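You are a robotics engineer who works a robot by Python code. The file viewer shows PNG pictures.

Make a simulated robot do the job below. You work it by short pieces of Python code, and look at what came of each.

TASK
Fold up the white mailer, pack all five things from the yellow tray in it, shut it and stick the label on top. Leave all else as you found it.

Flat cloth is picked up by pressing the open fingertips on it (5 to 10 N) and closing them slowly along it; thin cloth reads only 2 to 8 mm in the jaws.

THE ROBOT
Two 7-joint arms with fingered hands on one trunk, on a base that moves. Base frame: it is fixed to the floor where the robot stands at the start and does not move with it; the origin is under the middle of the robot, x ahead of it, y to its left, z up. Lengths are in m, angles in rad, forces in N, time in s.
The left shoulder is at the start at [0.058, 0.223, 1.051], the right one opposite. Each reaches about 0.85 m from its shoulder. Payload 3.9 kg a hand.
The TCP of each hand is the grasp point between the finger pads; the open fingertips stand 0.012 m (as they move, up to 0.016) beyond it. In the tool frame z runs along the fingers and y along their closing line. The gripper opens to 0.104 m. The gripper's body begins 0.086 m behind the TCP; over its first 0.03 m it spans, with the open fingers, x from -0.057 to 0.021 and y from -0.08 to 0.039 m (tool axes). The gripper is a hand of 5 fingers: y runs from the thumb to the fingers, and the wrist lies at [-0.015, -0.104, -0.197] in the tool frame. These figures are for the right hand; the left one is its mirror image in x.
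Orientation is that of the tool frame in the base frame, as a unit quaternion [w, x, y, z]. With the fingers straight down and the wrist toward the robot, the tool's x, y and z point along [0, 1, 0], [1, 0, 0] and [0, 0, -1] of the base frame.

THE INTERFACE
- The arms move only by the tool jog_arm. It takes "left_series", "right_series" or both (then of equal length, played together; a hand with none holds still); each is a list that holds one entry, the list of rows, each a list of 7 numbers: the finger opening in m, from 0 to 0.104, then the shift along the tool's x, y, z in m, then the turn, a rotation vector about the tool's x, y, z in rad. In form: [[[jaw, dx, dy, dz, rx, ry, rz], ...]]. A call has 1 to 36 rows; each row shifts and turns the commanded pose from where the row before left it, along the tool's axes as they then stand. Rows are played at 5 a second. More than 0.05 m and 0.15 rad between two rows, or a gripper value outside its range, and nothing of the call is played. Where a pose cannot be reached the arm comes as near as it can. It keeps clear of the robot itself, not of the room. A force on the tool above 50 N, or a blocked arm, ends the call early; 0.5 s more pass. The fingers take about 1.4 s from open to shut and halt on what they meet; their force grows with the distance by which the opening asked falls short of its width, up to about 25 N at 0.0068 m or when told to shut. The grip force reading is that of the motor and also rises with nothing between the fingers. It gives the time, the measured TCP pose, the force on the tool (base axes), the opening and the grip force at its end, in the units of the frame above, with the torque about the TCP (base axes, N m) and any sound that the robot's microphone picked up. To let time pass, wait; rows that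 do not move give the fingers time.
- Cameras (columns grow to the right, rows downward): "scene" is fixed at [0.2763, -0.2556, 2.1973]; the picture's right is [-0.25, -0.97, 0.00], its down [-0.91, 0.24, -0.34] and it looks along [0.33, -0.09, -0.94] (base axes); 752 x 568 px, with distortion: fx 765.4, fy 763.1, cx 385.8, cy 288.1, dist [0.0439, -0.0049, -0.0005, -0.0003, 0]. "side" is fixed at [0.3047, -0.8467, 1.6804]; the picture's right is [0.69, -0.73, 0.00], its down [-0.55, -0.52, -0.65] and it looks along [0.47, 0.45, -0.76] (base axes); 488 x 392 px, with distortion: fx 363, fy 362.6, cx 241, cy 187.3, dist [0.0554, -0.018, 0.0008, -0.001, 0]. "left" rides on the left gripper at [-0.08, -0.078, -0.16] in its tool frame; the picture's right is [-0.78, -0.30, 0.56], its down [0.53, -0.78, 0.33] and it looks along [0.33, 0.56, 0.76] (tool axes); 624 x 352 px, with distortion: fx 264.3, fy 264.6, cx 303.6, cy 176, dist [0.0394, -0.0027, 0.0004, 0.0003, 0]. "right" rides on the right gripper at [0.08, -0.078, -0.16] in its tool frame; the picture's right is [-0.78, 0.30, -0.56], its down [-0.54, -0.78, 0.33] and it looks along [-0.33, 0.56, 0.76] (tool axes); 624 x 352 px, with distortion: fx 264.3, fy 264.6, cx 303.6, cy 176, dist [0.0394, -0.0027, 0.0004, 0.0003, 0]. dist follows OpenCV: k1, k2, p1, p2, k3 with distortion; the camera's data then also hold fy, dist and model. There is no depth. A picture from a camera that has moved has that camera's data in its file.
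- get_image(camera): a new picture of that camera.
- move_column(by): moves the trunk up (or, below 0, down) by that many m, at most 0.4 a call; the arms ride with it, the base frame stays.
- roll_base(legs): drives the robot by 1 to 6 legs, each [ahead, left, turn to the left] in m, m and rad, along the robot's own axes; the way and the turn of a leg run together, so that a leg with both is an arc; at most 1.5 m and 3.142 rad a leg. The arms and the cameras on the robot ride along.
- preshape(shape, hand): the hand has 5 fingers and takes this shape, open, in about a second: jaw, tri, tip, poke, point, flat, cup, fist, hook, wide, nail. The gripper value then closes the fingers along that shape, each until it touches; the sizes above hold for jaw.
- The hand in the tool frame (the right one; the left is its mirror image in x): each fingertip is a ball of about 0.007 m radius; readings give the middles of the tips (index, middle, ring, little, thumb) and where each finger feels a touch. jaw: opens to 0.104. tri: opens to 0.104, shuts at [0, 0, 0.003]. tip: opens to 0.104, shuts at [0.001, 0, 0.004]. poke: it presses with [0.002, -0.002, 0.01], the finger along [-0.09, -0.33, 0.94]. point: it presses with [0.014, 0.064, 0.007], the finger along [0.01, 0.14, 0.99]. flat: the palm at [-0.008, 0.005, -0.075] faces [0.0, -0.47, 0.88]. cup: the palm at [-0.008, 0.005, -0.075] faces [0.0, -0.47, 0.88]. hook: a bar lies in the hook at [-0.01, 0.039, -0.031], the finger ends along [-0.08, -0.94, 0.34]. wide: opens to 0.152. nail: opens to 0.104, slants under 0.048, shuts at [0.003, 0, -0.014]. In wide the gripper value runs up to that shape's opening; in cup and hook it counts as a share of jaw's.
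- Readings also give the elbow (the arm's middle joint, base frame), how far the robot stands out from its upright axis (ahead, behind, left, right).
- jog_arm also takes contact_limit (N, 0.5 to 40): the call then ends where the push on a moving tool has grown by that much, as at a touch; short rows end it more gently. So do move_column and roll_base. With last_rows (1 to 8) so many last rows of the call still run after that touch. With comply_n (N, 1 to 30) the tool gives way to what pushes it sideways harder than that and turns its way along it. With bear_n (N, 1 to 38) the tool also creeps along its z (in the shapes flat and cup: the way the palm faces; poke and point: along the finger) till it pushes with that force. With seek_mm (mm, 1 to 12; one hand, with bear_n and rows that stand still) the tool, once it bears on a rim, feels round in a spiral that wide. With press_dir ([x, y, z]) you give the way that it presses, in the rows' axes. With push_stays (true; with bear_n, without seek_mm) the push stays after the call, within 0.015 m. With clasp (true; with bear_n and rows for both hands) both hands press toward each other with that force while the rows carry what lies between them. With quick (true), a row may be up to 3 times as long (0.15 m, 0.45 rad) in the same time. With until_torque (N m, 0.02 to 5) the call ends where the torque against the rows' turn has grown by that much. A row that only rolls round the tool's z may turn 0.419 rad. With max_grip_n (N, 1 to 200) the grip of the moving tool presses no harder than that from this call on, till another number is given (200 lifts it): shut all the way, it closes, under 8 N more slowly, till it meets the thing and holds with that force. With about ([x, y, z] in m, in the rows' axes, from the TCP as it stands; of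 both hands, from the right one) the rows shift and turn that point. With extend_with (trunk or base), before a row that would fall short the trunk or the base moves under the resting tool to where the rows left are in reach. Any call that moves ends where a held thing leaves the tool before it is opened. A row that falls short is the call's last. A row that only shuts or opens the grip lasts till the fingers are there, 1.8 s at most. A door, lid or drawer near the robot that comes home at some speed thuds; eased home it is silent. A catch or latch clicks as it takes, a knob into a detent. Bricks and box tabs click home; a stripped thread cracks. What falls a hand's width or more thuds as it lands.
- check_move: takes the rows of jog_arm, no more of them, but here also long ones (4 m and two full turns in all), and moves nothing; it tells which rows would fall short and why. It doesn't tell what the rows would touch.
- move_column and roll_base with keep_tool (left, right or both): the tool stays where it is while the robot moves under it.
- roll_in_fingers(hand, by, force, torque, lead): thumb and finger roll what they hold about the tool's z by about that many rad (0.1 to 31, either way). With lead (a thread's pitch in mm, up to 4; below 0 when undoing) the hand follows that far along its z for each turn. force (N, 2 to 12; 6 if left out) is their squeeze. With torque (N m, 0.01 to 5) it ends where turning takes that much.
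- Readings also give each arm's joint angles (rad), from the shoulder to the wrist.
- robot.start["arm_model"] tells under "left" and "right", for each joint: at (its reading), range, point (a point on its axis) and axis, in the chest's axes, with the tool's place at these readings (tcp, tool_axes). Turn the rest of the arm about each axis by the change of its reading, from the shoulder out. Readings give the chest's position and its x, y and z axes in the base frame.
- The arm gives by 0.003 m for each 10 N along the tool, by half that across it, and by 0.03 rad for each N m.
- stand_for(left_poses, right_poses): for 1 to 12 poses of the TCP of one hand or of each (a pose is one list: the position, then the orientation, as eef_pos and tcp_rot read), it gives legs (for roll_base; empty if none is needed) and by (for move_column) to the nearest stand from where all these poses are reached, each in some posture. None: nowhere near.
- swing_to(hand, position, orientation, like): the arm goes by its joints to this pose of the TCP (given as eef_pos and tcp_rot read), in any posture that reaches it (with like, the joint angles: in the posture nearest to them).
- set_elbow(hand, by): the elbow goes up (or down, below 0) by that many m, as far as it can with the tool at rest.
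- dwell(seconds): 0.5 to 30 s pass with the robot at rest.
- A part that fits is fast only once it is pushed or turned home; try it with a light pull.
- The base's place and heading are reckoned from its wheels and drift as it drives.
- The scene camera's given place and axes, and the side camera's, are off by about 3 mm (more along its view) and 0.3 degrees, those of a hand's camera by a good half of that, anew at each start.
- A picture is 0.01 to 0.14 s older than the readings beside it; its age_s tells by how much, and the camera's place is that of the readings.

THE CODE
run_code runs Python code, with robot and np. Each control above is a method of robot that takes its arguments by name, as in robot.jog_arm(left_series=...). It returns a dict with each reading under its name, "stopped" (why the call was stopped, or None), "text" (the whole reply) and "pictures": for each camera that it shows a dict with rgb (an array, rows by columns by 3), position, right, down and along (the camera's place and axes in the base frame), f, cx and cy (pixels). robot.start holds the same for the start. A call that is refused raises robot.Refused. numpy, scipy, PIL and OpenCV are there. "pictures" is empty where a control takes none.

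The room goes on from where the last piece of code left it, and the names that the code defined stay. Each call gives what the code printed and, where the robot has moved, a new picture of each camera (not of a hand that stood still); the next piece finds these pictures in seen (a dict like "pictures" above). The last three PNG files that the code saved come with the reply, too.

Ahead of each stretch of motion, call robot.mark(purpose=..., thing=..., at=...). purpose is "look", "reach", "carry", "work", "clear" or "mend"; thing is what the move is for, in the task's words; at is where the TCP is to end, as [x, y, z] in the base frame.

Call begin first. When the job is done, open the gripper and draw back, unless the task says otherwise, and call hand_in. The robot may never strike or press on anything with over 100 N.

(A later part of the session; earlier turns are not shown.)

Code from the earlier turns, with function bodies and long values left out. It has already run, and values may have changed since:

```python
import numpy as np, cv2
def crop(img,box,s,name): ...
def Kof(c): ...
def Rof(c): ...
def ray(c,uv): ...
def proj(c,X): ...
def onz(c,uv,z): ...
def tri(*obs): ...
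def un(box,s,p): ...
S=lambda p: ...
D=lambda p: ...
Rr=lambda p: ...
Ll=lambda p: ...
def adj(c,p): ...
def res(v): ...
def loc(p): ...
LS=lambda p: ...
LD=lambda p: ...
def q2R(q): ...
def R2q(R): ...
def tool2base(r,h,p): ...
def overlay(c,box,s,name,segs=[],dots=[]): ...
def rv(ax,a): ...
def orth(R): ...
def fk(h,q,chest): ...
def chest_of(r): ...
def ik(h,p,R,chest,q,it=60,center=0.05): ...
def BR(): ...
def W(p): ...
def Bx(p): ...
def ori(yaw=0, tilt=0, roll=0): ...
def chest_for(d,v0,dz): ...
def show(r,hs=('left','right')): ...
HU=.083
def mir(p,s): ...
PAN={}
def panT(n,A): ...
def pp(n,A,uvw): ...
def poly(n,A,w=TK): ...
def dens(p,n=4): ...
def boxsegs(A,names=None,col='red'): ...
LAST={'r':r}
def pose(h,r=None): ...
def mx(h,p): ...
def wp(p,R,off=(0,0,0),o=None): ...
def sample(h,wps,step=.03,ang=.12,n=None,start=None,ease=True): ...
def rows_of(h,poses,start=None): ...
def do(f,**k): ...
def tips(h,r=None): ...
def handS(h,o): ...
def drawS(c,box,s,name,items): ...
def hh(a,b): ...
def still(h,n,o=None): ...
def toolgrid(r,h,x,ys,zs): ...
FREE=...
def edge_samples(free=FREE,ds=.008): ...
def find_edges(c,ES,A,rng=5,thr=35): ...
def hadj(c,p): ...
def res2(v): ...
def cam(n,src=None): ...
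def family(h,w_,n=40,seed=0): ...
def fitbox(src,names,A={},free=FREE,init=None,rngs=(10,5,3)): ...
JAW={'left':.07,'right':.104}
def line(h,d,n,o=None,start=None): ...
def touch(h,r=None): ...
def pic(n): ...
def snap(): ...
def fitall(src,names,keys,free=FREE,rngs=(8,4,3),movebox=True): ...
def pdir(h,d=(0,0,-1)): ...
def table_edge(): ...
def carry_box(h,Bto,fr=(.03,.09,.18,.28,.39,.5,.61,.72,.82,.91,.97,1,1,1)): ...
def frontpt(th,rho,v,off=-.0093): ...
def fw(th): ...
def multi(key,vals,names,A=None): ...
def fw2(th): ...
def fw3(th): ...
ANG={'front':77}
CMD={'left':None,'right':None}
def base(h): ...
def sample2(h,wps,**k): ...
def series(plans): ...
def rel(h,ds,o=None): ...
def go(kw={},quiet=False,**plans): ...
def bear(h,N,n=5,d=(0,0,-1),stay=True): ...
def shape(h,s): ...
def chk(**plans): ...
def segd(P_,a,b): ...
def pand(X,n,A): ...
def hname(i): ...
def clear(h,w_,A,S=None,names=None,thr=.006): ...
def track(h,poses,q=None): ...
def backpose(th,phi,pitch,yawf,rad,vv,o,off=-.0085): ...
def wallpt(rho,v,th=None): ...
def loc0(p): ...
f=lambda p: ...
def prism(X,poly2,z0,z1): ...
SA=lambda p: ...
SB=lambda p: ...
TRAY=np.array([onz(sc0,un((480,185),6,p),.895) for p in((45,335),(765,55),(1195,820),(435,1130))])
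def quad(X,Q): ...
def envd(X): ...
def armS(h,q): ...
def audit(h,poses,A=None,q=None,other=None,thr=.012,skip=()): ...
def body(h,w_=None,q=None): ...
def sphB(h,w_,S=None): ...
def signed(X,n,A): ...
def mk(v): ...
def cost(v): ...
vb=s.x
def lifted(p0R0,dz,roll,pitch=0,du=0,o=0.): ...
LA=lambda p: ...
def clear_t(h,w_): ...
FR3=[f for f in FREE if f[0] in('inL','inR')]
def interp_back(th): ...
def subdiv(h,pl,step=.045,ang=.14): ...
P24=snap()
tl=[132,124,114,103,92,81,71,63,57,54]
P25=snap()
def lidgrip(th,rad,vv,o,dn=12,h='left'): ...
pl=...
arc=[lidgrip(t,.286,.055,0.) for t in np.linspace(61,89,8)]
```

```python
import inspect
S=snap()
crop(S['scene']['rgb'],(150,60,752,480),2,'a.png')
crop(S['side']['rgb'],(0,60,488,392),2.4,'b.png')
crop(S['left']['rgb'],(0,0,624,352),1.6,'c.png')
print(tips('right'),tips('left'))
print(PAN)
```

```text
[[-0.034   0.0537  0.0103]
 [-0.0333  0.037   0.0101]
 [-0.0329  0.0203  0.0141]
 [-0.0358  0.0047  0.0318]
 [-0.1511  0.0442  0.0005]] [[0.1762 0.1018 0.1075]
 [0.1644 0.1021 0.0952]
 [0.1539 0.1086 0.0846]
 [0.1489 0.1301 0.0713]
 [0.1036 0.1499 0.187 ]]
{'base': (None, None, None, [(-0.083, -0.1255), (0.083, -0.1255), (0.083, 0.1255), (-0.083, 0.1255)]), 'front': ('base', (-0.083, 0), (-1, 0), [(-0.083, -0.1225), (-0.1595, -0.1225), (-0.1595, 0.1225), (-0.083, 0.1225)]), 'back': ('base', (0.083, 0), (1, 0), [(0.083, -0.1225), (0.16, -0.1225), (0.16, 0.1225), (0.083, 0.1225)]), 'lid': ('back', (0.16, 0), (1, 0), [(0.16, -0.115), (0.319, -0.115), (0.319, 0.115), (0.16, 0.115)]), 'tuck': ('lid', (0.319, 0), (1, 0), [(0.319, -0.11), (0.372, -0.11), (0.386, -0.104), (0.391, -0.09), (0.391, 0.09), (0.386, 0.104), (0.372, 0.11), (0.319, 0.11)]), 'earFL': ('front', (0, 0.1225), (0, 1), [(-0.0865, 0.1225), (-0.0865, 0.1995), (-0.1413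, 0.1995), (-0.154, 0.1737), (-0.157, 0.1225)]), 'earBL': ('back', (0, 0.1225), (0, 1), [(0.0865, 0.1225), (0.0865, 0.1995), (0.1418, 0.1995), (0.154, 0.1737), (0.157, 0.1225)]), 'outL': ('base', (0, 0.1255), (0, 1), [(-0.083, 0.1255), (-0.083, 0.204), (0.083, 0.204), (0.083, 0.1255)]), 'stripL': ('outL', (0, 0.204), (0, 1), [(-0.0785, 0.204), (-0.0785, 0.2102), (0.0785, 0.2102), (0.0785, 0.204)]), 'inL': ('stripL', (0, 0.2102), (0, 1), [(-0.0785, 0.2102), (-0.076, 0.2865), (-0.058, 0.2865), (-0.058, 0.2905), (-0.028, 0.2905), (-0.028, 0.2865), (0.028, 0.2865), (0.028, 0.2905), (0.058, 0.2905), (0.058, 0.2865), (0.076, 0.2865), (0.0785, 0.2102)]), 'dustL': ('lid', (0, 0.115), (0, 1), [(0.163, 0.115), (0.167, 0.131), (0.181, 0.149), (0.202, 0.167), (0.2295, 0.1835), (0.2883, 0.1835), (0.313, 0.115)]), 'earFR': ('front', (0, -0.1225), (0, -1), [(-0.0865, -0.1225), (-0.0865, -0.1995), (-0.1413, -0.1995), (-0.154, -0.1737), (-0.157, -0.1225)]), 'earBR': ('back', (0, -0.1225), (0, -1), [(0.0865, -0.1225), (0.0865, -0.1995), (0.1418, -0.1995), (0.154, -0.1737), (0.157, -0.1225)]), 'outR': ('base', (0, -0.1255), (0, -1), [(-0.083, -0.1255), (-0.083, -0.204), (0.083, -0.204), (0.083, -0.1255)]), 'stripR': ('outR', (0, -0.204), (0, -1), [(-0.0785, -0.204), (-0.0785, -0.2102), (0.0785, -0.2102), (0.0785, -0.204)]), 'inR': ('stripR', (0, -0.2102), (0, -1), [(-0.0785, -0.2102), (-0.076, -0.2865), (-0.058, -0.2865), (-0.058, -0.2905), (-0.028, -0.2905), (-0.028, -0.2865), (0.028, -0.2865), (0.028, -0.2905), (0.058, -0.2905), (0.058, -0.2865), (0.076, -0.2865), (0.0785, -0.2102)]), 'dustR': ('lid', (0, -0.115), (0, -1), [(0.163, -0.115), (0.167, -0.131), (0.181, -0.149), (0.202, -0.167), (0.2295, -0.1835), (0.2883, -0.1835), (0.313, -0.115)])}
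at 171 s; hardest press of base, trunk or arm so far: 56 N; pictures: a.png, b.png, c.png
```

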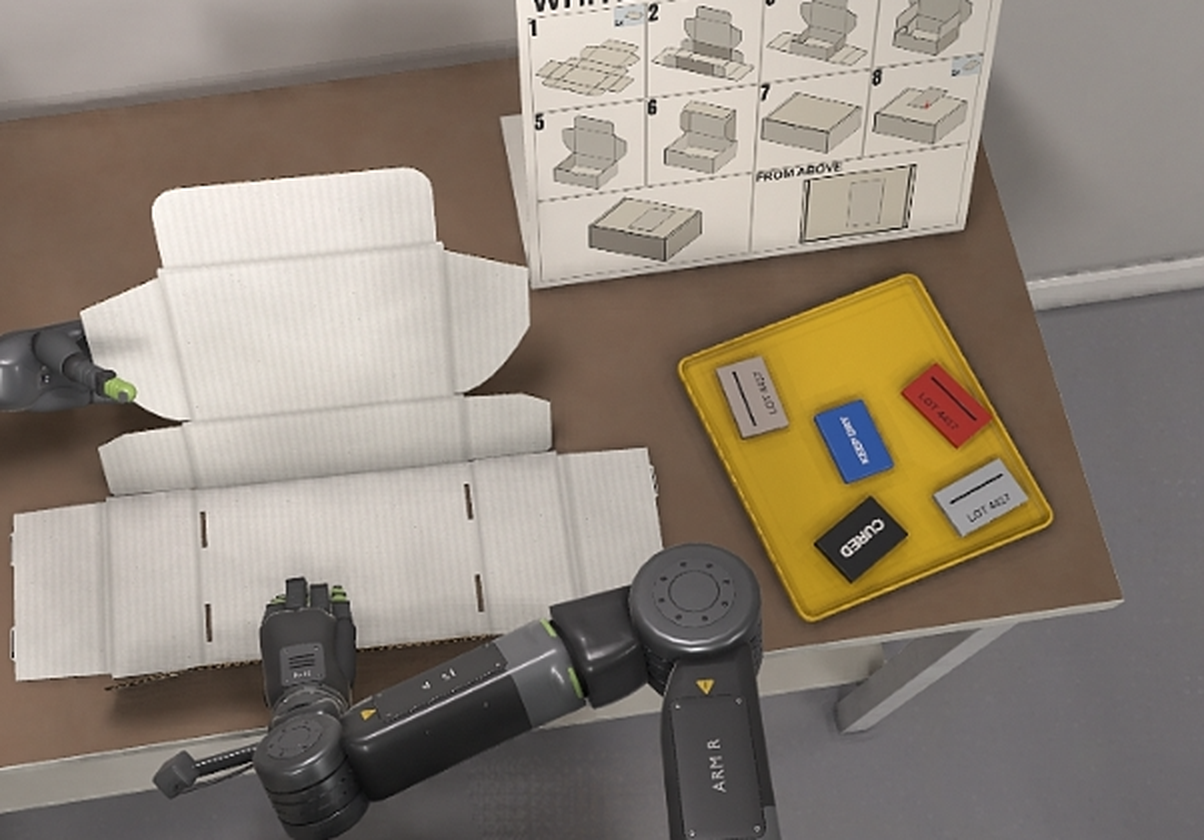

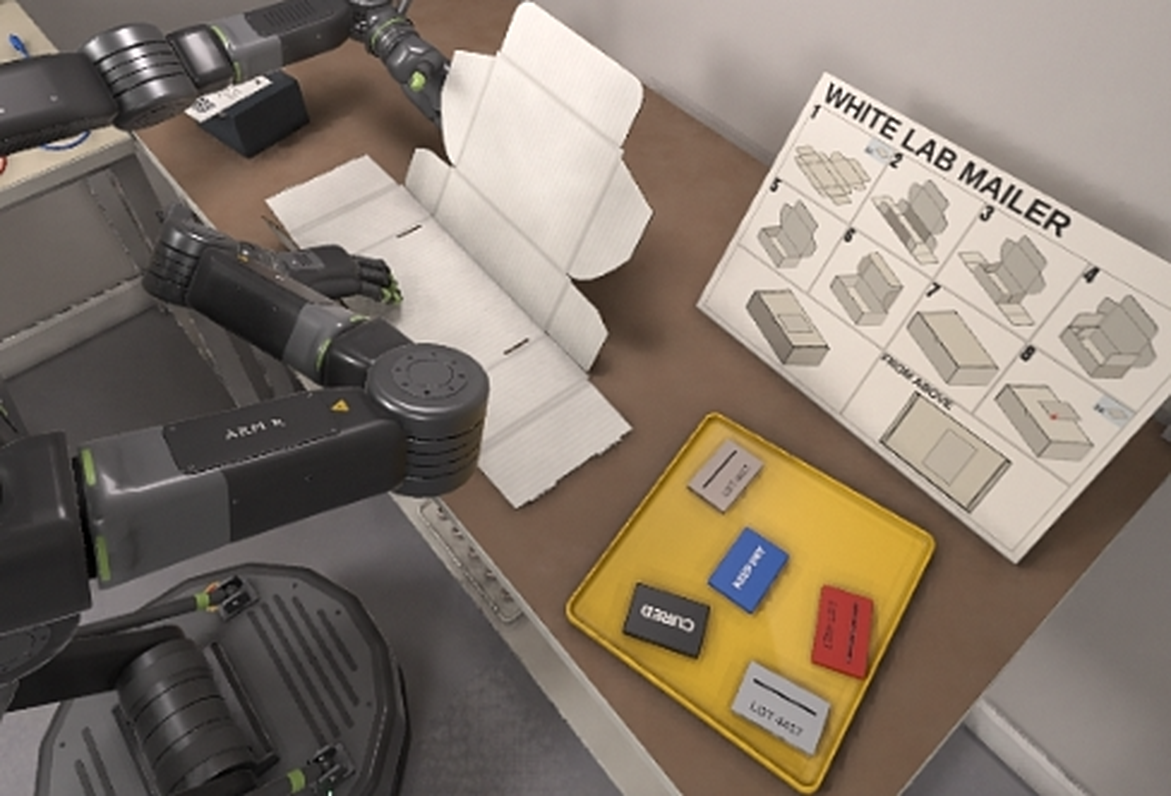

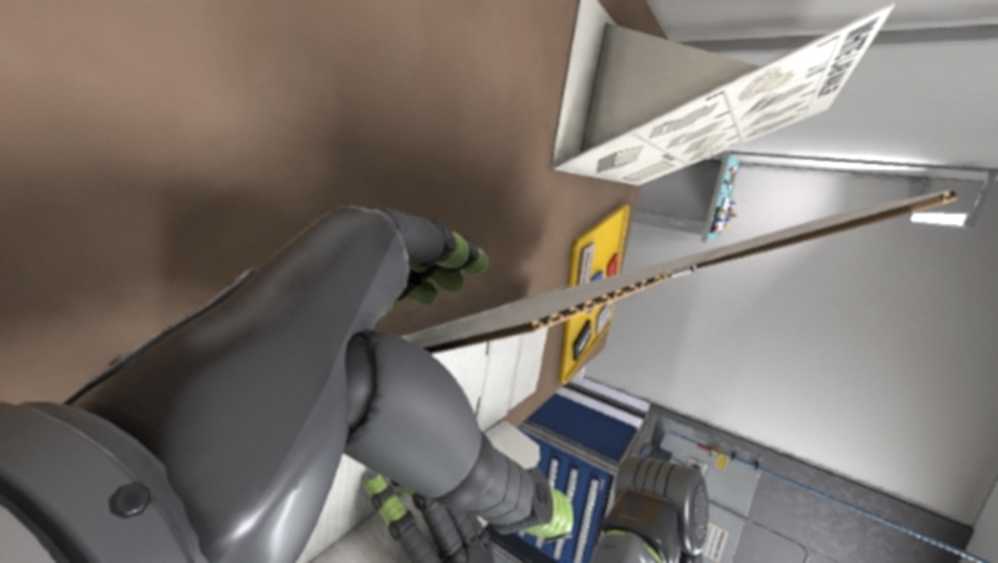

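```python
print(len(pl),[np.round(Bx(p[0]),3).tolist() for p in pl[::3]],pl[-1][2])
tr=audit('left',pl,ANG,other=body('right'))
if chk(left=pl):
    robot.mark(purpose='reach',thing='tuck flap of the white mailer',at=pl[-1][0].tolist())
    r=go(left=pl)
    print(tips('left'),touch('left'))
```

```text
15 [[0.139, 0.131, 0.142], [0.144, 0.148, 0.134], [0.163, 0.153, 0.14], [0.202, 0.145, 0.217], [0.224, 0.092, 0.252]] 0.045
left ik err 0.000 margin 0.41 elbow z 0.15..0.24 {}
every row is in reach
left miss mm [-2.  -0.6  1.1] deg 0.5
t 176.2 stopped: None
left box [0.2199 0.0573 0.2533] F [-0.1 -0.5  0. ] w 0.0393 g 0.0 q [ 1.38  0.35 -0.85  0.81  1.75 -1.06  1.02]
right box [-0.0933  0.0456  0.0077] F [ 1.  -1.1 18.4] w 0.0958 g 0.0 q [ 1.29  0.19 -1.7   2.05  0.49 -1.74  1.79]
  | right_still pressing with: 18
  | right_touch: [-, [-0.0112, 0.062, 0.011], -, -, -]
  | left joints allow a turn about the tool's z of: [1.047, -0.524]
  | hardest press of base, trunk or arm so far: 56 N
  | stops so far: 1
[[0.2445 0.052  0.2459]
 [0.2393 0.0564 0.229 ]
 [0.233  0.0636 0.2156]
 [0.2292 0.079  0.2037]
 [0.2005 0.0554 0.2649]] None
at 176 s; hardest press of base, trunk or arm so far: 56 N; pictures: scene, left, side
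```

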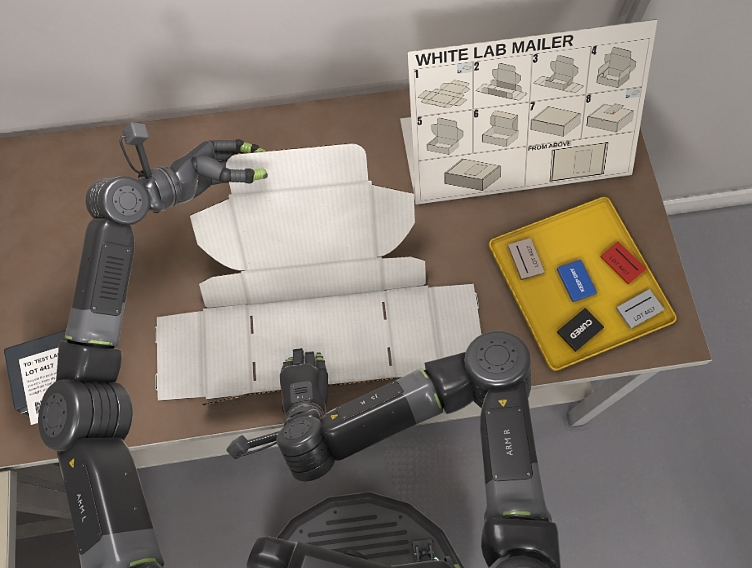

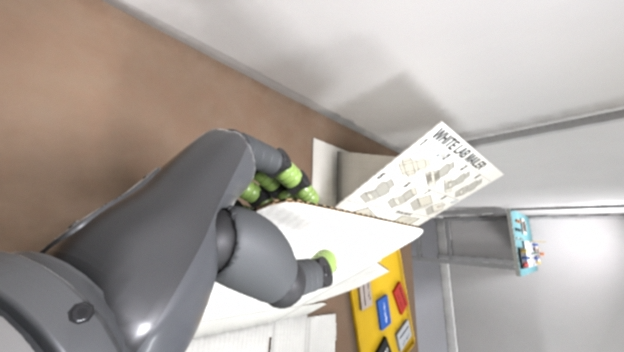

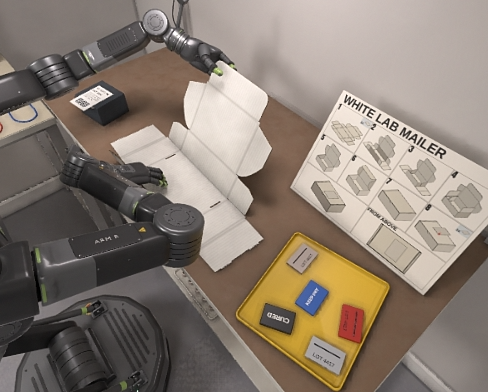

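```python
robot.mark(purpose='work',thing='lid and back wall of the white mailer',at=lidgrip(89,.286,.055,0)[0].tolist())
r=do('jog_arm',left_series=[still('left',1,0.)],max_grip_n=22);JAW['left']=0.
print(tips('left'),touch('left'))
print([np.round(Bx(p[0]),3).tolist() for p in arc],[p[2] for p in arc])
```

```text
[[0.226  0.0527 0.2525]
 [0.2179 0.0561 0.2403]
 [0.2103 0.0615 0.2282]
 [0.204  0.0786 0.2174]
 [0.2139 0.0549 0.2561]] [(0, array([0.2222, 0.053 , 0.2557])), (1, array([0.2143, 0.0565, 0.2432])), (2, array([0.2067, 0.0632, 0.2307])), (3, array([0.1991, 0.0786, 0.2202])), (4, array([0.2175, 0.0558, 0.2542]))]
[[0.222, 0.058, 0.252], [0.204, 0.058, 0.261], [0.186, 0.058, 0.269], [0.167, 0.058, 0.276], [0.147, 0.058, 0.281], [0.128, 0.058, 0.285], [0.108, 0.058, 0.287], [0.088, 0.058, 0.288]] [0.0, 0.0, 0.0, 0.0, 0.0, 0.0, 0.0, 0.0]
at 179 s; hardest press of base, trunk or arm so far: 56 N; pictures: scene, left, side
```

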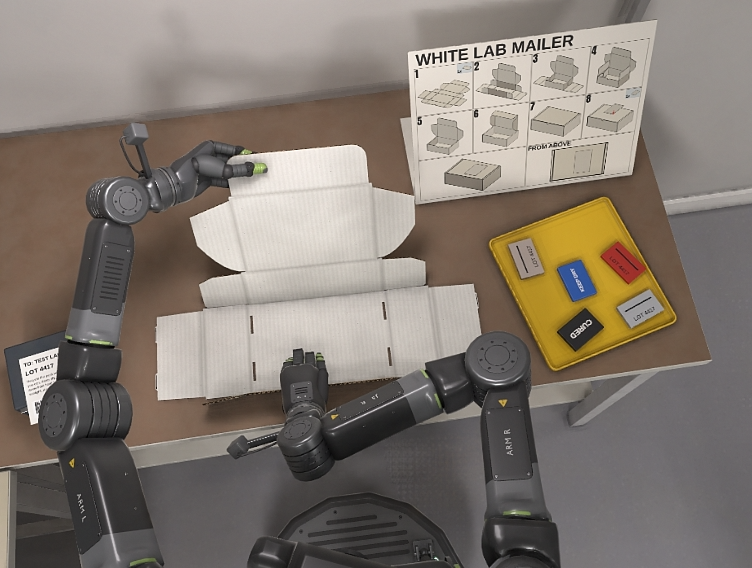

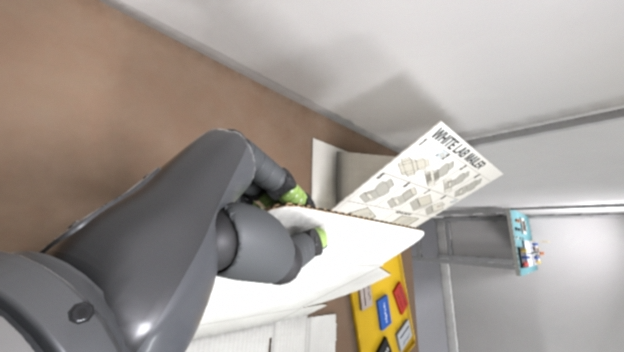

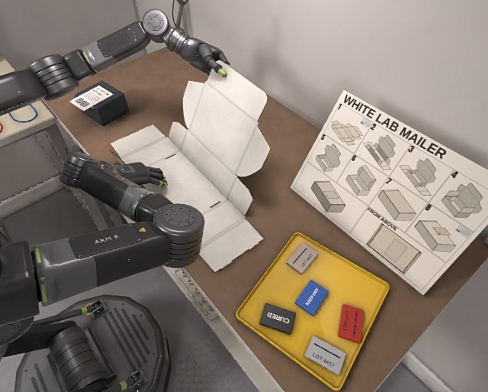

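```python
print(LAST['r']['text'][:1200])
if chk(left=arc[1:]):
    r=go(left=arc[1:]+[arc[-1]]*2)
    print(tips('left'),touch('left'))
```

```text
clock: 178.6
left_eef_pos: [0.9004, -0.2237, 1.1333]
left_tcp_rot: [0.25, 0.469, 0.612, -0.585]
left_contact_force: [1.2, -2.1, 0.0]
left_mean force: [-0.11, -0.18, 0.03]
left_wrist_torque: [-0.07, -0.14, -0.05]
left_gripper_width: 0.0001
left_gripper_force: 22.1
left_shape: jaw
left_fingertips: [[-0.0031, 0.0058, 0.0039], [0.0119, 0.0046, 0.0038], [0.027, 0.0038, 0.0016], [0.0429, 0.0034, -0.0124], [0.0, -0.0065, 0.0024]]
left_touch: [[-0.004, 0.0009, 0.0034], [0.0112, 0.0001, 0.0032], [0.0269, -0.0006, -0.0002], [0.0428, -0.0022, -0.0124], [0.0001, -0.0024, 0.0015]]
left_joint angles: [1.382, 0.351, -0.846, 0.812, 1.749, -1.059, 1.012]
left_elbow: [0.5765, 0.0872, 1.1342]
right_eef_pos: [0.5887, -0.1911, 0.8884]
right_tcp_rot: [0.036, 0.74, 0.671, 0.035]
right_contact_force: [0.4, -0.9, 19.2]
right_mean force: [0.89, -0.82, 18.66]
right_still pressing with: 18
right_wrist_torque: [-0.35, -1.13, -0.06]
right_gripper_width: 0.096
right_gripper_force: 0.1
right_shape: jaw
right_fingertips: [[0.0056, 0.059, 0.0033], [-0.0111, 0.059, 0.0035], [-0.0278, 0.0591, -0.0005], [-0.0433, 0.0573, -0.0185], [0.0011, -0.0588, 0.0013]]
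right_touch: [-, [-0.0111, 0.0616, 0.0109], -, -, -]
right_jo
every row is in reach
left miss mm [-2.2 -0.8  0.6] deg 0.5
t 182.9 stopped: None
left box [0.0858 0.0571 0.2887] F [-0.1 -0.7  3.6] w 0.0001 g 22.1 q [ 1.07  0.74 -0.79  1.75  1.47 -0.62  1.24]
right box [-0.0942  0.0462  0.008 ] F [ 1.9 -0.  17.7] w 0.096 g 0.1 q [ 1.29  0.19 -1.7   2.05  0.49 -1.74  1.79]
  | left_mean force: [0.54, -0.64, 3.08]
  | left_touch: [[-0.0055, 0.0011, 0.0039], [0.0109, -0.0001, 0.0042], [0.0274, -0.0012, -0.0005], [0.0446, -0.0026, -0.0121], [-0.0006, -0.0023, 0.0034]]
  | right_mean force: [1.98, -0.24, 17.83]
  | right_still pressing with: 18
  | right_touch: [-, [-0.0104, 0.0617, 0.0104], -, -, -]
  | left joints allow a turn about the tool's z of: [2.269, -2.443]
  | hardest press of base, trunk or arm so far: 56 N
  | stops so far: 1
[[0.0918 0.0516 0.2931]
 [0.0913 0.055  0.2767]
 [0.0892 0.0632 0.2606]
 [0.0883 0.0783 0.2481]
 [0.0787 0.055  0.2874]] [(0, array([0.087 , 0.0522, 0.2933])), (1, array([0.0856, 0.0552, 0.2772])), (2, array([0.0842, 0.0632, 0.262 ])), (3, array([0.0825, 0.0781, 0.2476])), (4, array([0.0835, 0.0536, 0.2886]))]
at 183 s; hardest press of base, trunk or arm so far: 56 N; pictures: scene, left, side
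```

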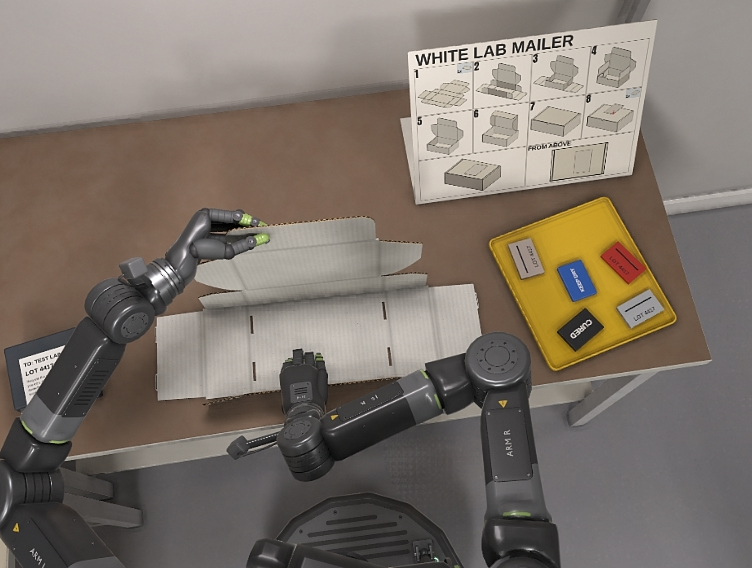

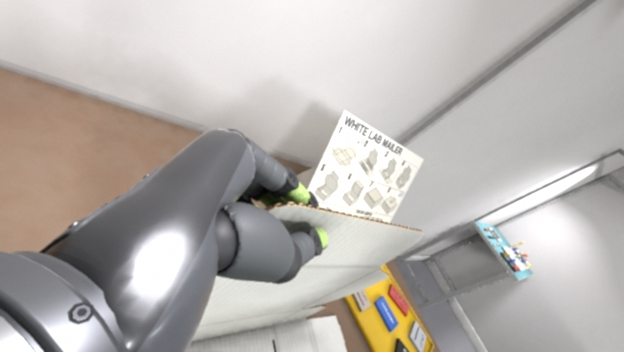

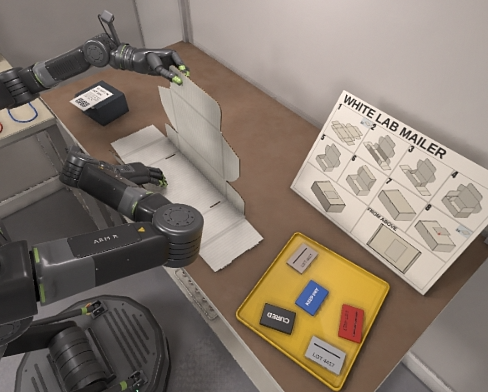

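```python
S=snap()
ANG.update(back=86,lid=4,tuck=0)
print(FR3);print(FREE)
overlay(cam('scene',S),(140,190,500,430),3.2,'a.png',boxsegs(ANG,list(PAN)))
overlay(cam('side',S),(90,50,290,290),4,'b.png',boxsegs(ANG,list(PAN)))
```

```text
[('inL', [0, 5, 10]), ('inR', [0, 5, 10])]
[('front', [1]), ('tuck', [0, 3, 6]), ('earFL', [1, 2, 3]), ('earBL', [1, 2, 3]), ('inL', [0, 5, 10]), ('dustL', [2, 3, 4, 5]), ('earFR', [1, 2, 3]), ('earBR', [1, 2, 3]), ('inR', [0, 5, 10]), ('dustR', [2, 3, 4, 5])]
at 185 s; hardest press of base, trunk or arm so far: 56 N; pictures: a.png, b.png
```

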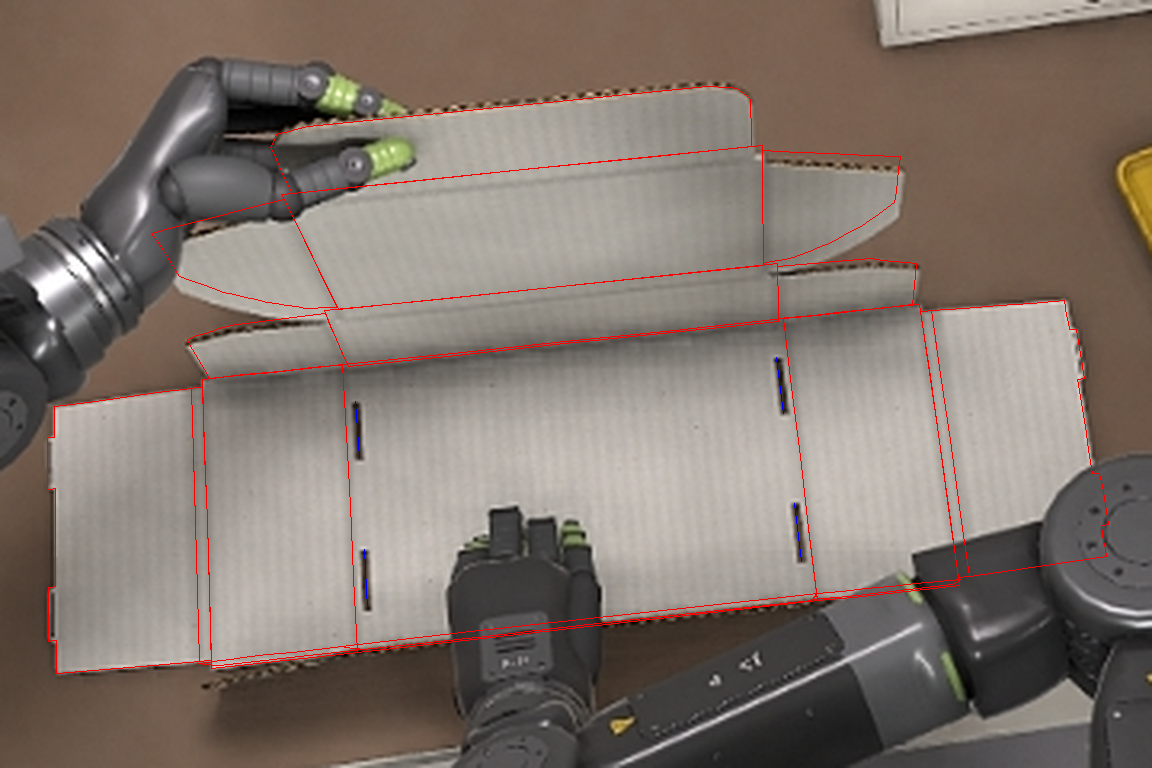

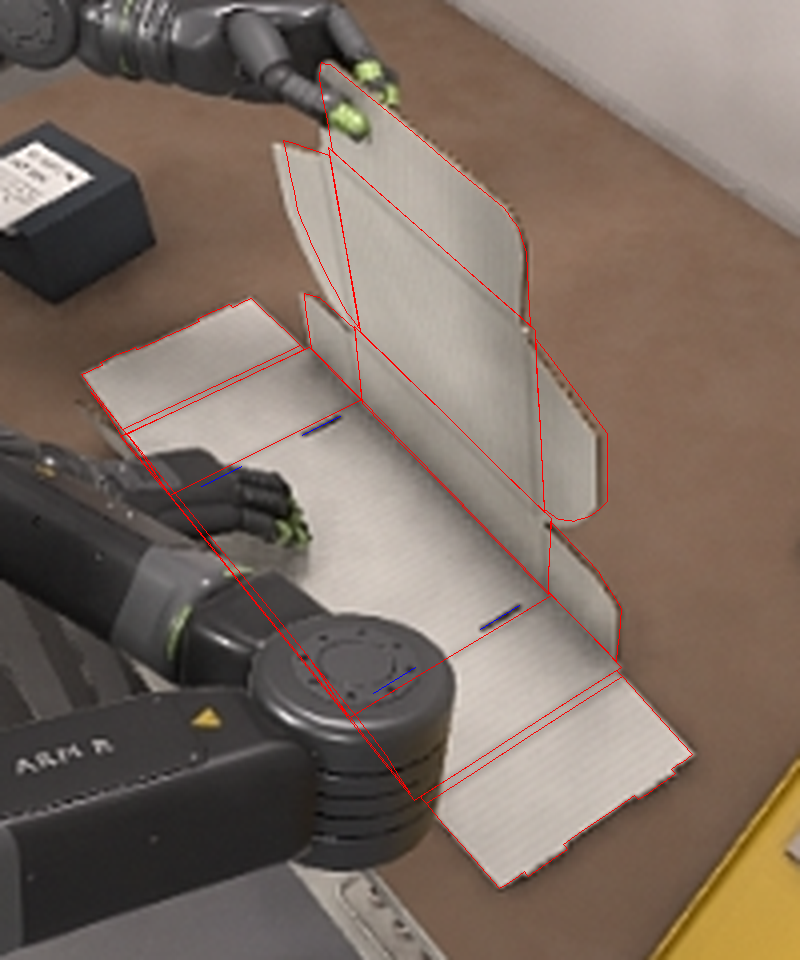

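```python
ANG.update(dustL=8,dustR=8,front=72)
fitall(S,['scene','side'],['back','lid','tuck','dustL','dustR','front'])
overlay(cam('scene',S),(140,190,500,430),3.2,'a.png',boxsegs(ANG,list(PAN)))
overlay(cam('side',S),(90,50,290,290),4,'b.png',boxsegs(ANG,list(PAN)))
overlay(cam('right',S),(0,0,624,352),1.8,'c.png',multi('front',[65,70,75,80],['front','earFL','earFR']))
```

```text
fit [ 0.6747 -0.2493 -0.1413] {'back': np.float64(89.5), 'lid': np.float64(-0.3), 'tuck': np.float64(-2.1), 'dustL': np.float64(4.0), 'dustR': np.float64(4.5), 'front': np.float64(80.5)} [97, 150] med 0.14 vs start [-0.0325 -0.0467 -0.001 ] -1.1
at 185 s; hardest press of base, trunk or arm so far: 56 N; pictures: a.png, b.png, c.png
```

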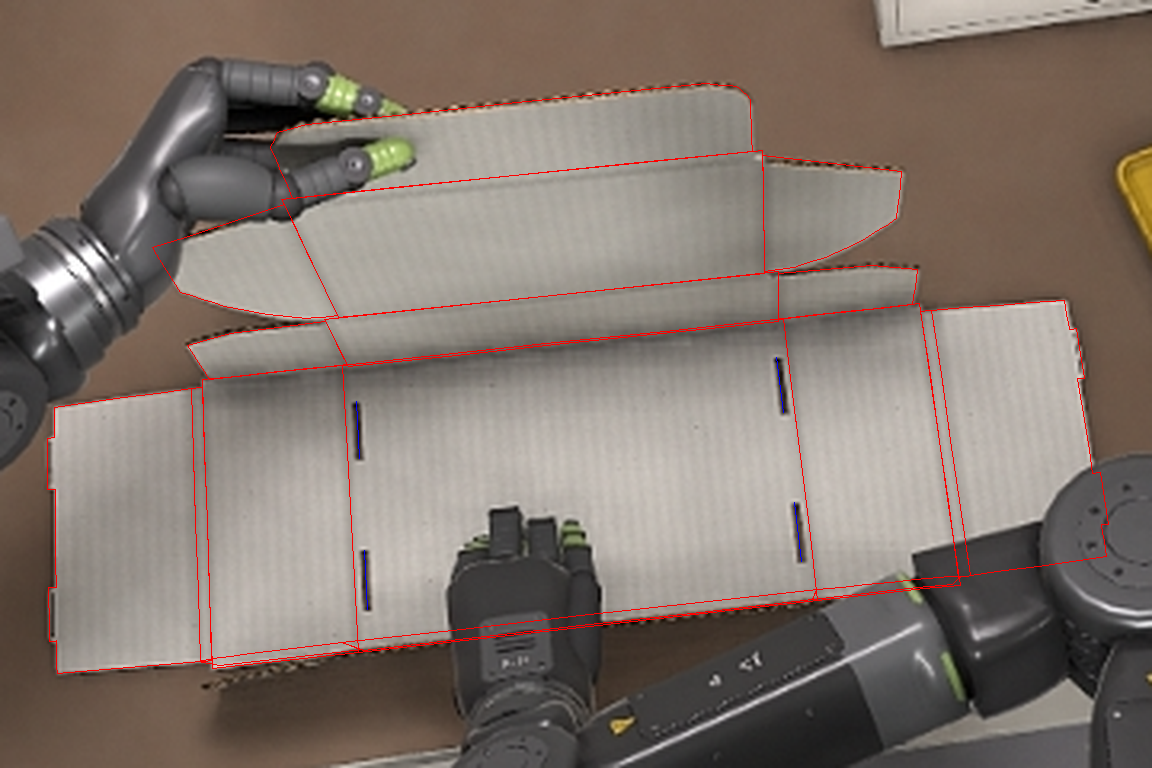

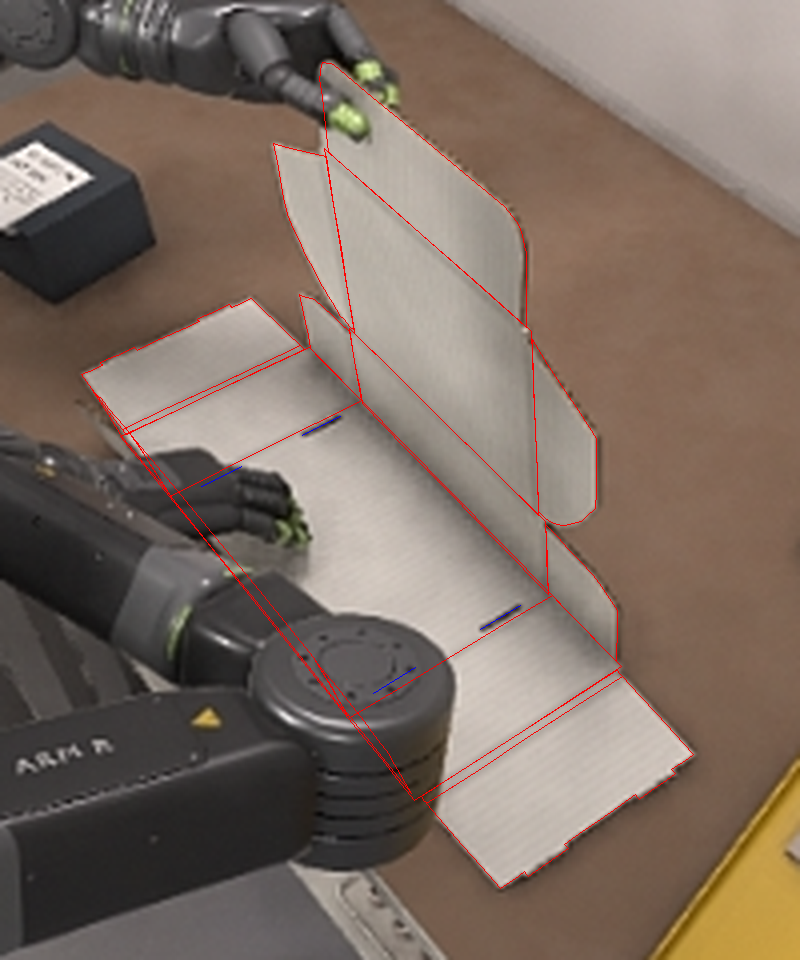

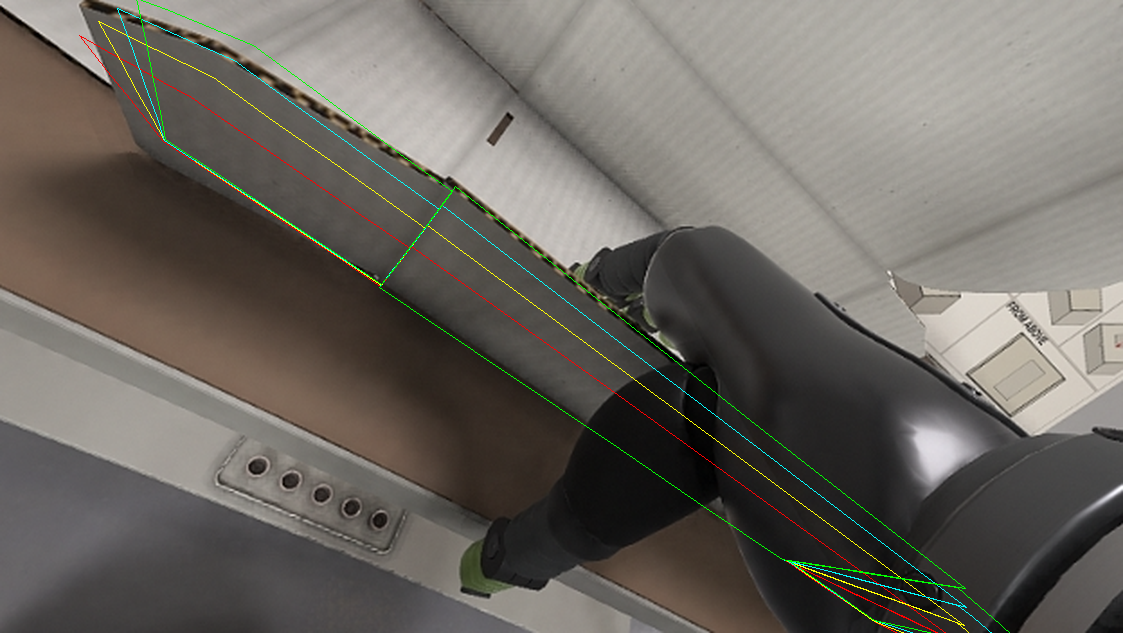

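```python
print(np.round(Bx(np.array(TRAY)),3) if not isinstance(TRAY,(tuple,dict)) else TRAY)
```

```text
[[ 0.153 -0.324  0.015]
 [ 0.222 -0.565  0.015]
 [-0.041 -0.637  0.015]
 [-0.109 -0.396  0.015]]
at 185 s; hardest press of base, trunk or arm so far: 56 N; pictures: none, as the robot has not moved
```

```python
def THB(o): return np.array([0,-(o/2+.007),.002])
def IDX(o,h='right'): return np.array([.006*(1 if h=='right' else -1),o/2+.007,.003])
def earpt(ear,th,rho,hh_,r,wall):
    # centre of a ball of radius r touching the ear's outer face; rho along the ear, hh_ up the wall
    su=-1 if ear[3]=='F' else 1; sv=1 if ear[4]=='L' else -1
    A=dict(ANG);A[ear]=th;A['front' if su<0 else 'back']=wall
    return pp(ear,A,[su*(.083+hh_),sv*(.1225+rho),-r])
def simfold(h,poses,A,key,a0=None,hi=170):
    A=dict(A);a=A.get(key,0) if a0 is None else a0;out=[];prev=None
    for w_ in poses:
        S_=handS(h,w_[2]);X=Bx(w_[0]+S_[:,:3]@w_[1].T);who=''
        A[key]=a;d=pand(X,key,A)-S_[:,3]
        while d.min()<0 and a<hi:
            who=hname(d.argmin());a+=1;A[key]=a;d=pand(X,key,A)-S_[:,3]
        out.append((a,who,dict(A)))
    return out
O=.07
wps=[wp([-.147,-.02,.024],ori(3,10),THB(.09),.09),
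     wp([-.128,-.13,.028],ori(15,15),THB(O),O)]
for th,yaw,hh_,wall in[(-22,25,.024,82),(10,32,.024,86),(40,45,.026,87),(70,60,.03,84),(100,75,.034,78),(125,86,.036,72),(143,92,.036,68)]:
    wps.append(wp(earpt('earFR',th,.06,hh_,.0078,wall),ori(yaw,15),THB(O),O))
plR=sample2('right',wps,step=.028,ang=.11)
print(len(plR))
A=dict(ANG);A.update(back=86,earFR=-8,front=82)
fine=subdiv('right',plR,.004,.03)
sm=simfold('right',fine,A,'earFR')
print([(a,w) for a,w,_ in sm[::8]],sm[-1][:2])
tr=audit('right',fine[::3],[s[2] for s in sm[::3]],other=body('left'))
print(np.round(tr[-1][0],2),np.round(Bx(tr[-1][4][3]),3))
```

```text
23
[(-8, ''), (-8, ''), (-8, ''), (-8, ''), (-8, ''), (-8, ''), (-8, ''), (-8, ''), (-2, 'thumb0'), (28, 'thumb0'), (50, 'thumb0'), (71, 'thumb0'), (92, 'thumb0'), (117, 'thumb0'), (142, 'thumb0')] (153, 'thumb0')
right ik err 0.000 margin 0.05 elbow z 0.13..0.19 {'table': '-1mm row0 m0', 'base': '-4mm row0 m0', 'front': '-5mm row0 palm', 'earFR': '0mm row36 thumb0'}
[ 0.92  0.66 -0.9   1.79  1.67 -1.15 -0.73] [-0.234 -0.412  0.15 ]
at 185 s; hardest press of base, trunk or arm so far: 56 N; pictures: none, as the robot has not moved
```

```python
am=robot.start['arm_model']['right']
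print(am.keys() if isinstance(am,dict) else type(am))
try:
    print([j['range'] for j in am['joints']])
except Exception as e: print(am)
for x in tr[::4]: print(np.round(x[0],2),round(x[3],2),np.round(Bx(x[4][3]),3))
chk(right=plR)
```

```text
dict_keys(['at', 'range', 'point', 'axis', 'slides', 'tcp', 'tool_axes'])
{'at': [0.10332, 2.12459, 0.47508, 2.21657, 1.73835, -1.0849, 0.92066], 'range': [[-1.15192, 2.96706], [-0.40143, 2.56563], [-2.56563, 2.56563], [0.03491, 2.51327], [-2.86234, 2.86234], [-2.00713, 2.00713], [-3.00197, 3.00197]], 'point': [[0.0384, -0.1522, 0.0006], [0.0384, -0.2217, 0.0007], [0.0329, -0.3052, 0.0522], [0.0372, -0.4953, 0.182], [0.1148, -0.4378, 0.2027], [0.2602, -0.2931, 0.2166], [0.3002, -0.2931, 0.1789]], 'axis': [[-0.0002, -1.0, 0.0013], [-0.9945, 0.0001, -0.1046], [-0.0552, -0.8499, 0.5241], [-0.534, 0.4686, 0.7037], [0.707, 0.704, 0.0677], [0.5462, -0.6044, 0.58], [0.7274, -0.0011, -0.6862]], 'slides': [False, False, False, False, False, False, False], 'tcp': [0.3963, -0.2784, 0.0397], 'tool_axes': [[0.0, 1.0, -0.0016], [0.9858, 0.0002, 0.168], [0.168, -0.0016, -0.9858]]}
[ 1.23  0.21 -1.66  2.05  0.44 -1.75  1.74] 0.26 [-0.149 -0.273  0.192]
[ 1.12  0.32 -1.53  2.18  0.33 -1.83  1.6 ] 0.18 [-0.169 -0.307  0.166]
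[ 1.02  0.47 -1.42  2.31  0.24 -1.8   1.46] 0.2 [-0.197 -0.354  0.148]
[ 0.87  0.65 -1.27  2.41  0.19 -1.65  1.27] 0.11 [-0.243 -0.408  0.134]
[ 0.72  0.86 -1.11  2.46  0.22 -1.4   1.11] 0.05 [-0.298 -0.462  0.142]
[ 0.64  1.09 -0.98  2.4   0.43 -1.    0.89] 0.12 [-0.346 -0.509  0.182]
[ 0.76  1.07 -0.97  2.19  0.8  -0.8   0.47] 0.32 [-0.327 -0.505  0.19 ]
[ 0.87  0.97 -0.99  2.    1.25 -0.77 -0.07] 0.52 [-0.294 -0.486  0.185]
[ 0.89  0.82 -0.93  1.87  1.52 -0.93 -0.46] 0.65 [-0.263 -0.455  0.168]
[ 0.92  0.69 -0.9   1.79  1.64 -1.11 -0.68] 0.72 [-0.239 -0.422  0.155]
every row is in reach
at 187 s; hardest press of base, trunk or arm so far: 56 N; pictures: scene, side
```

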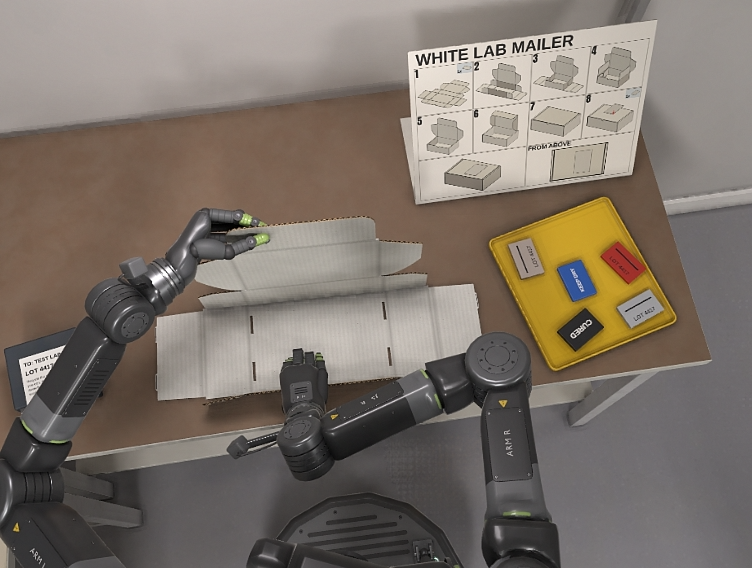

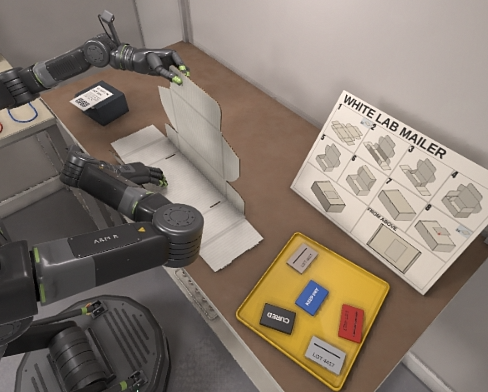

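```python
O=.07
p0,R0=pose('right')
w0=[(p0+[0,0,.014],R0,.10),
    wp([-.147,-.02,.026],ori(8,8),THB(.095),.095),
    wp([-.130,-.13,.028],ori(26,10),THB(O),O),
    wp(earpt('earFR',-24,.06,.024,.0078,82),ori(34,12),THB(O),O)]
plR=sample2('right',w0,step=.028,ang=.11)
lg=lidgrip(86,.2855,.055,0)
plL=sample2('left',[lg],n=6)
A=dict(ANG);A.update(back=86,earFR=-8,front=81)
tr=audit('right',plR,A,other=body('left'))
if chk(right=plR,left=plL):
    robot.mark(purpose='reach',thing='front right ear of the white mailer',at=plR[-1][0].tolist())
    r=go(right=plR+[plR[-1]]*2,left=plL)
    print(tips('right'))
```

```text
right ik err 0.000 margin 0.10 elbow z 0.19..0.21 {'table': '3mm row0 thumb0', 'base': '5mm row0 m0', 'front': '4mm row0 palm'}
every row is in reach
right miss mm [-1.8 -1.3 -4.4] deg 2.9
left miss mm [ 0.7 -2.4  0.6] deg 0.6
t 192.7 stopped: None
left box [0.1037 0.0555 0.2875] F [ 1.1 -0.7  2.8] w 0.0001 g 22.0 q [ 1.1   0.7  -0.8   1.66  1.52 -0.67  1.21]
right box [-0.087  -0.1521  0.027 ] F [-0.1  0.3 -0.7] w 0.0708 g 0.0 q [ 1.41  1.14 -1.8   2.35  0.55 -0.77  1.04]
  | left_mean force: [0.8, 0.17, 2.56]
  | left_touch: [[-0.0056, 0.0013, 0.0044], [0.0112, 0.0002, 0.0032], [0.0267, -0.0021, 0.0005], [0.0424, -0.0026, -0.0123], [0.0, -0.0022, 0.0025]]
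  | right_mean force: [-0.1, -0.1, -0.01]
  | left joints allow a turn about the tool's z of: [2.094, -2.269]
  | right joints allow a turn about the tool's z of: [1.92, -0.349]
  | hardest press of base, trunk or arm so far: 56 N
  | stops so far: 1
[[-0.055  -0.1237  0.0293]
 [-0.0459 -0.1375  0.0299]
 [-0.0364 -0.1517  0.0336]
 [-0.0309 -0.1658  0.0445]
 [-0.1219 -0.1747  0.0173]]
at 193 s; hardest press of base, trunk or arm so far: 56 N; pictures: scene, right, left, side
```

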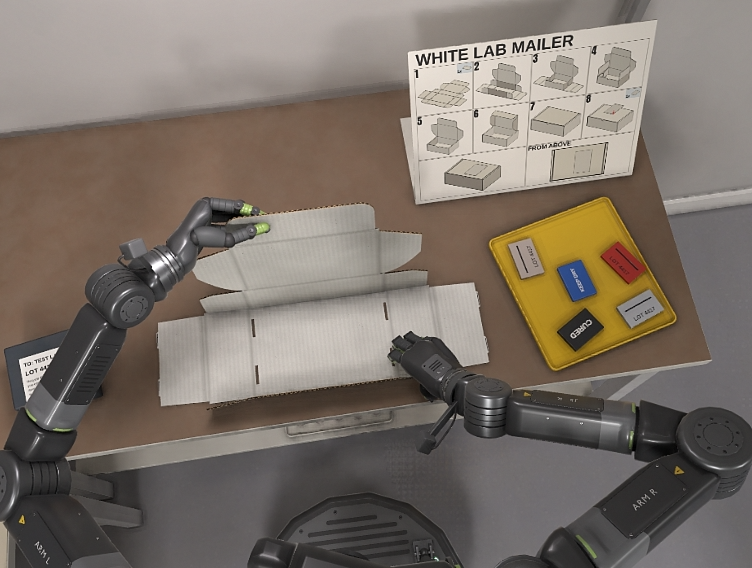

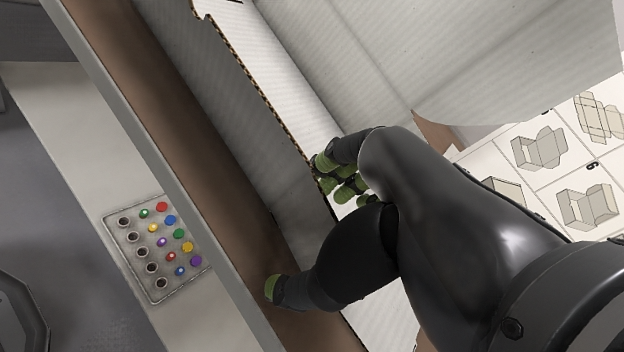

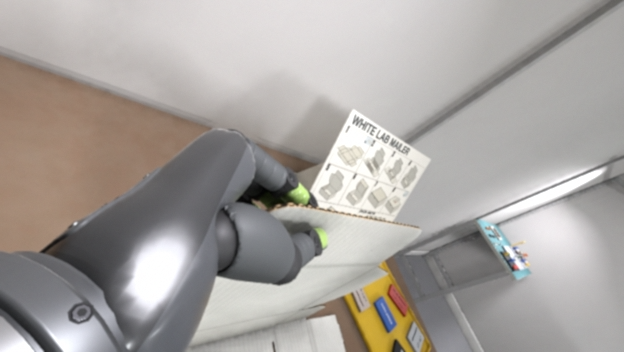

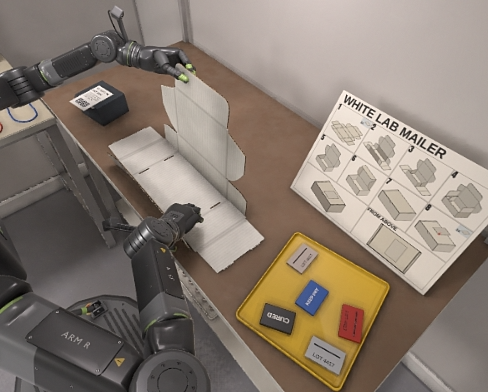

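```python
CMD['right']=None
S=snap()
ANG.update(back=86,earFL=-8,earFR=-5)
fitbox(S,['scene','side'],ANG,free=FR3,rngs=(10,6,3))
fitall(S,['scene','side'],['back','lid','tuck','dustL','dustR','front','earFL','earBL','earBR'])
overlay(cam('scene',S),(140,190,500,430),3.2,'a.png',boxsegs(ANG,list(PAN)))
overlay(cam('side',S),(90,50,290,290),4,'b.png',boxsegs(ANG,list(PAN)))
overlay(cam('right',S),(0,0,624,352),1.8,'c.png',boxsegs(ANG,list(PAN)[:2]+['earFR','earFL','outR']))
print(Bx(pose('left')[0]),touch('left'))
```

```text
fit [ 0.6699 -0.2527 -0.1184] [36, 39] med 0.11649538093073625 vs start [-0.0368 -0.0507 -0.001 ] 0.21727091319731165
fit [ 0.67   -0.2521 -0.1183] {'back': np.float64(85.7), 'lid': np.float64(-0.3), 'tuck': np.float64(-5.1), 'dustL': np.float64(1.9), 'dustR': np.float64(2.4), 'front': np.float64(83.8), 'earFL': np.float64(-1.7), 'earBL': np.float64(-1.4), 'earBR': np.float64(0.0)} [137, 177] med 0.12 vs start [-0.0368 -0.05   -0.001 ] 0.2
[0.1092 0.0565 0.2875] [(0, array([0.1107, 0.051 , 0.292 ])), (1, array([0.1085, 0.0556, 0.2759])), (2, array([0.1053, 0.0614, 0.2615])), (3, array([0.1041, 0.0771, 0.2487])), (4, array([0.1069, 0.0541, 0.2872]))]
at 193 s; hardest press of base, trunk or arm so far: 56 N; pictures: a.png, b.png, c.png
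```

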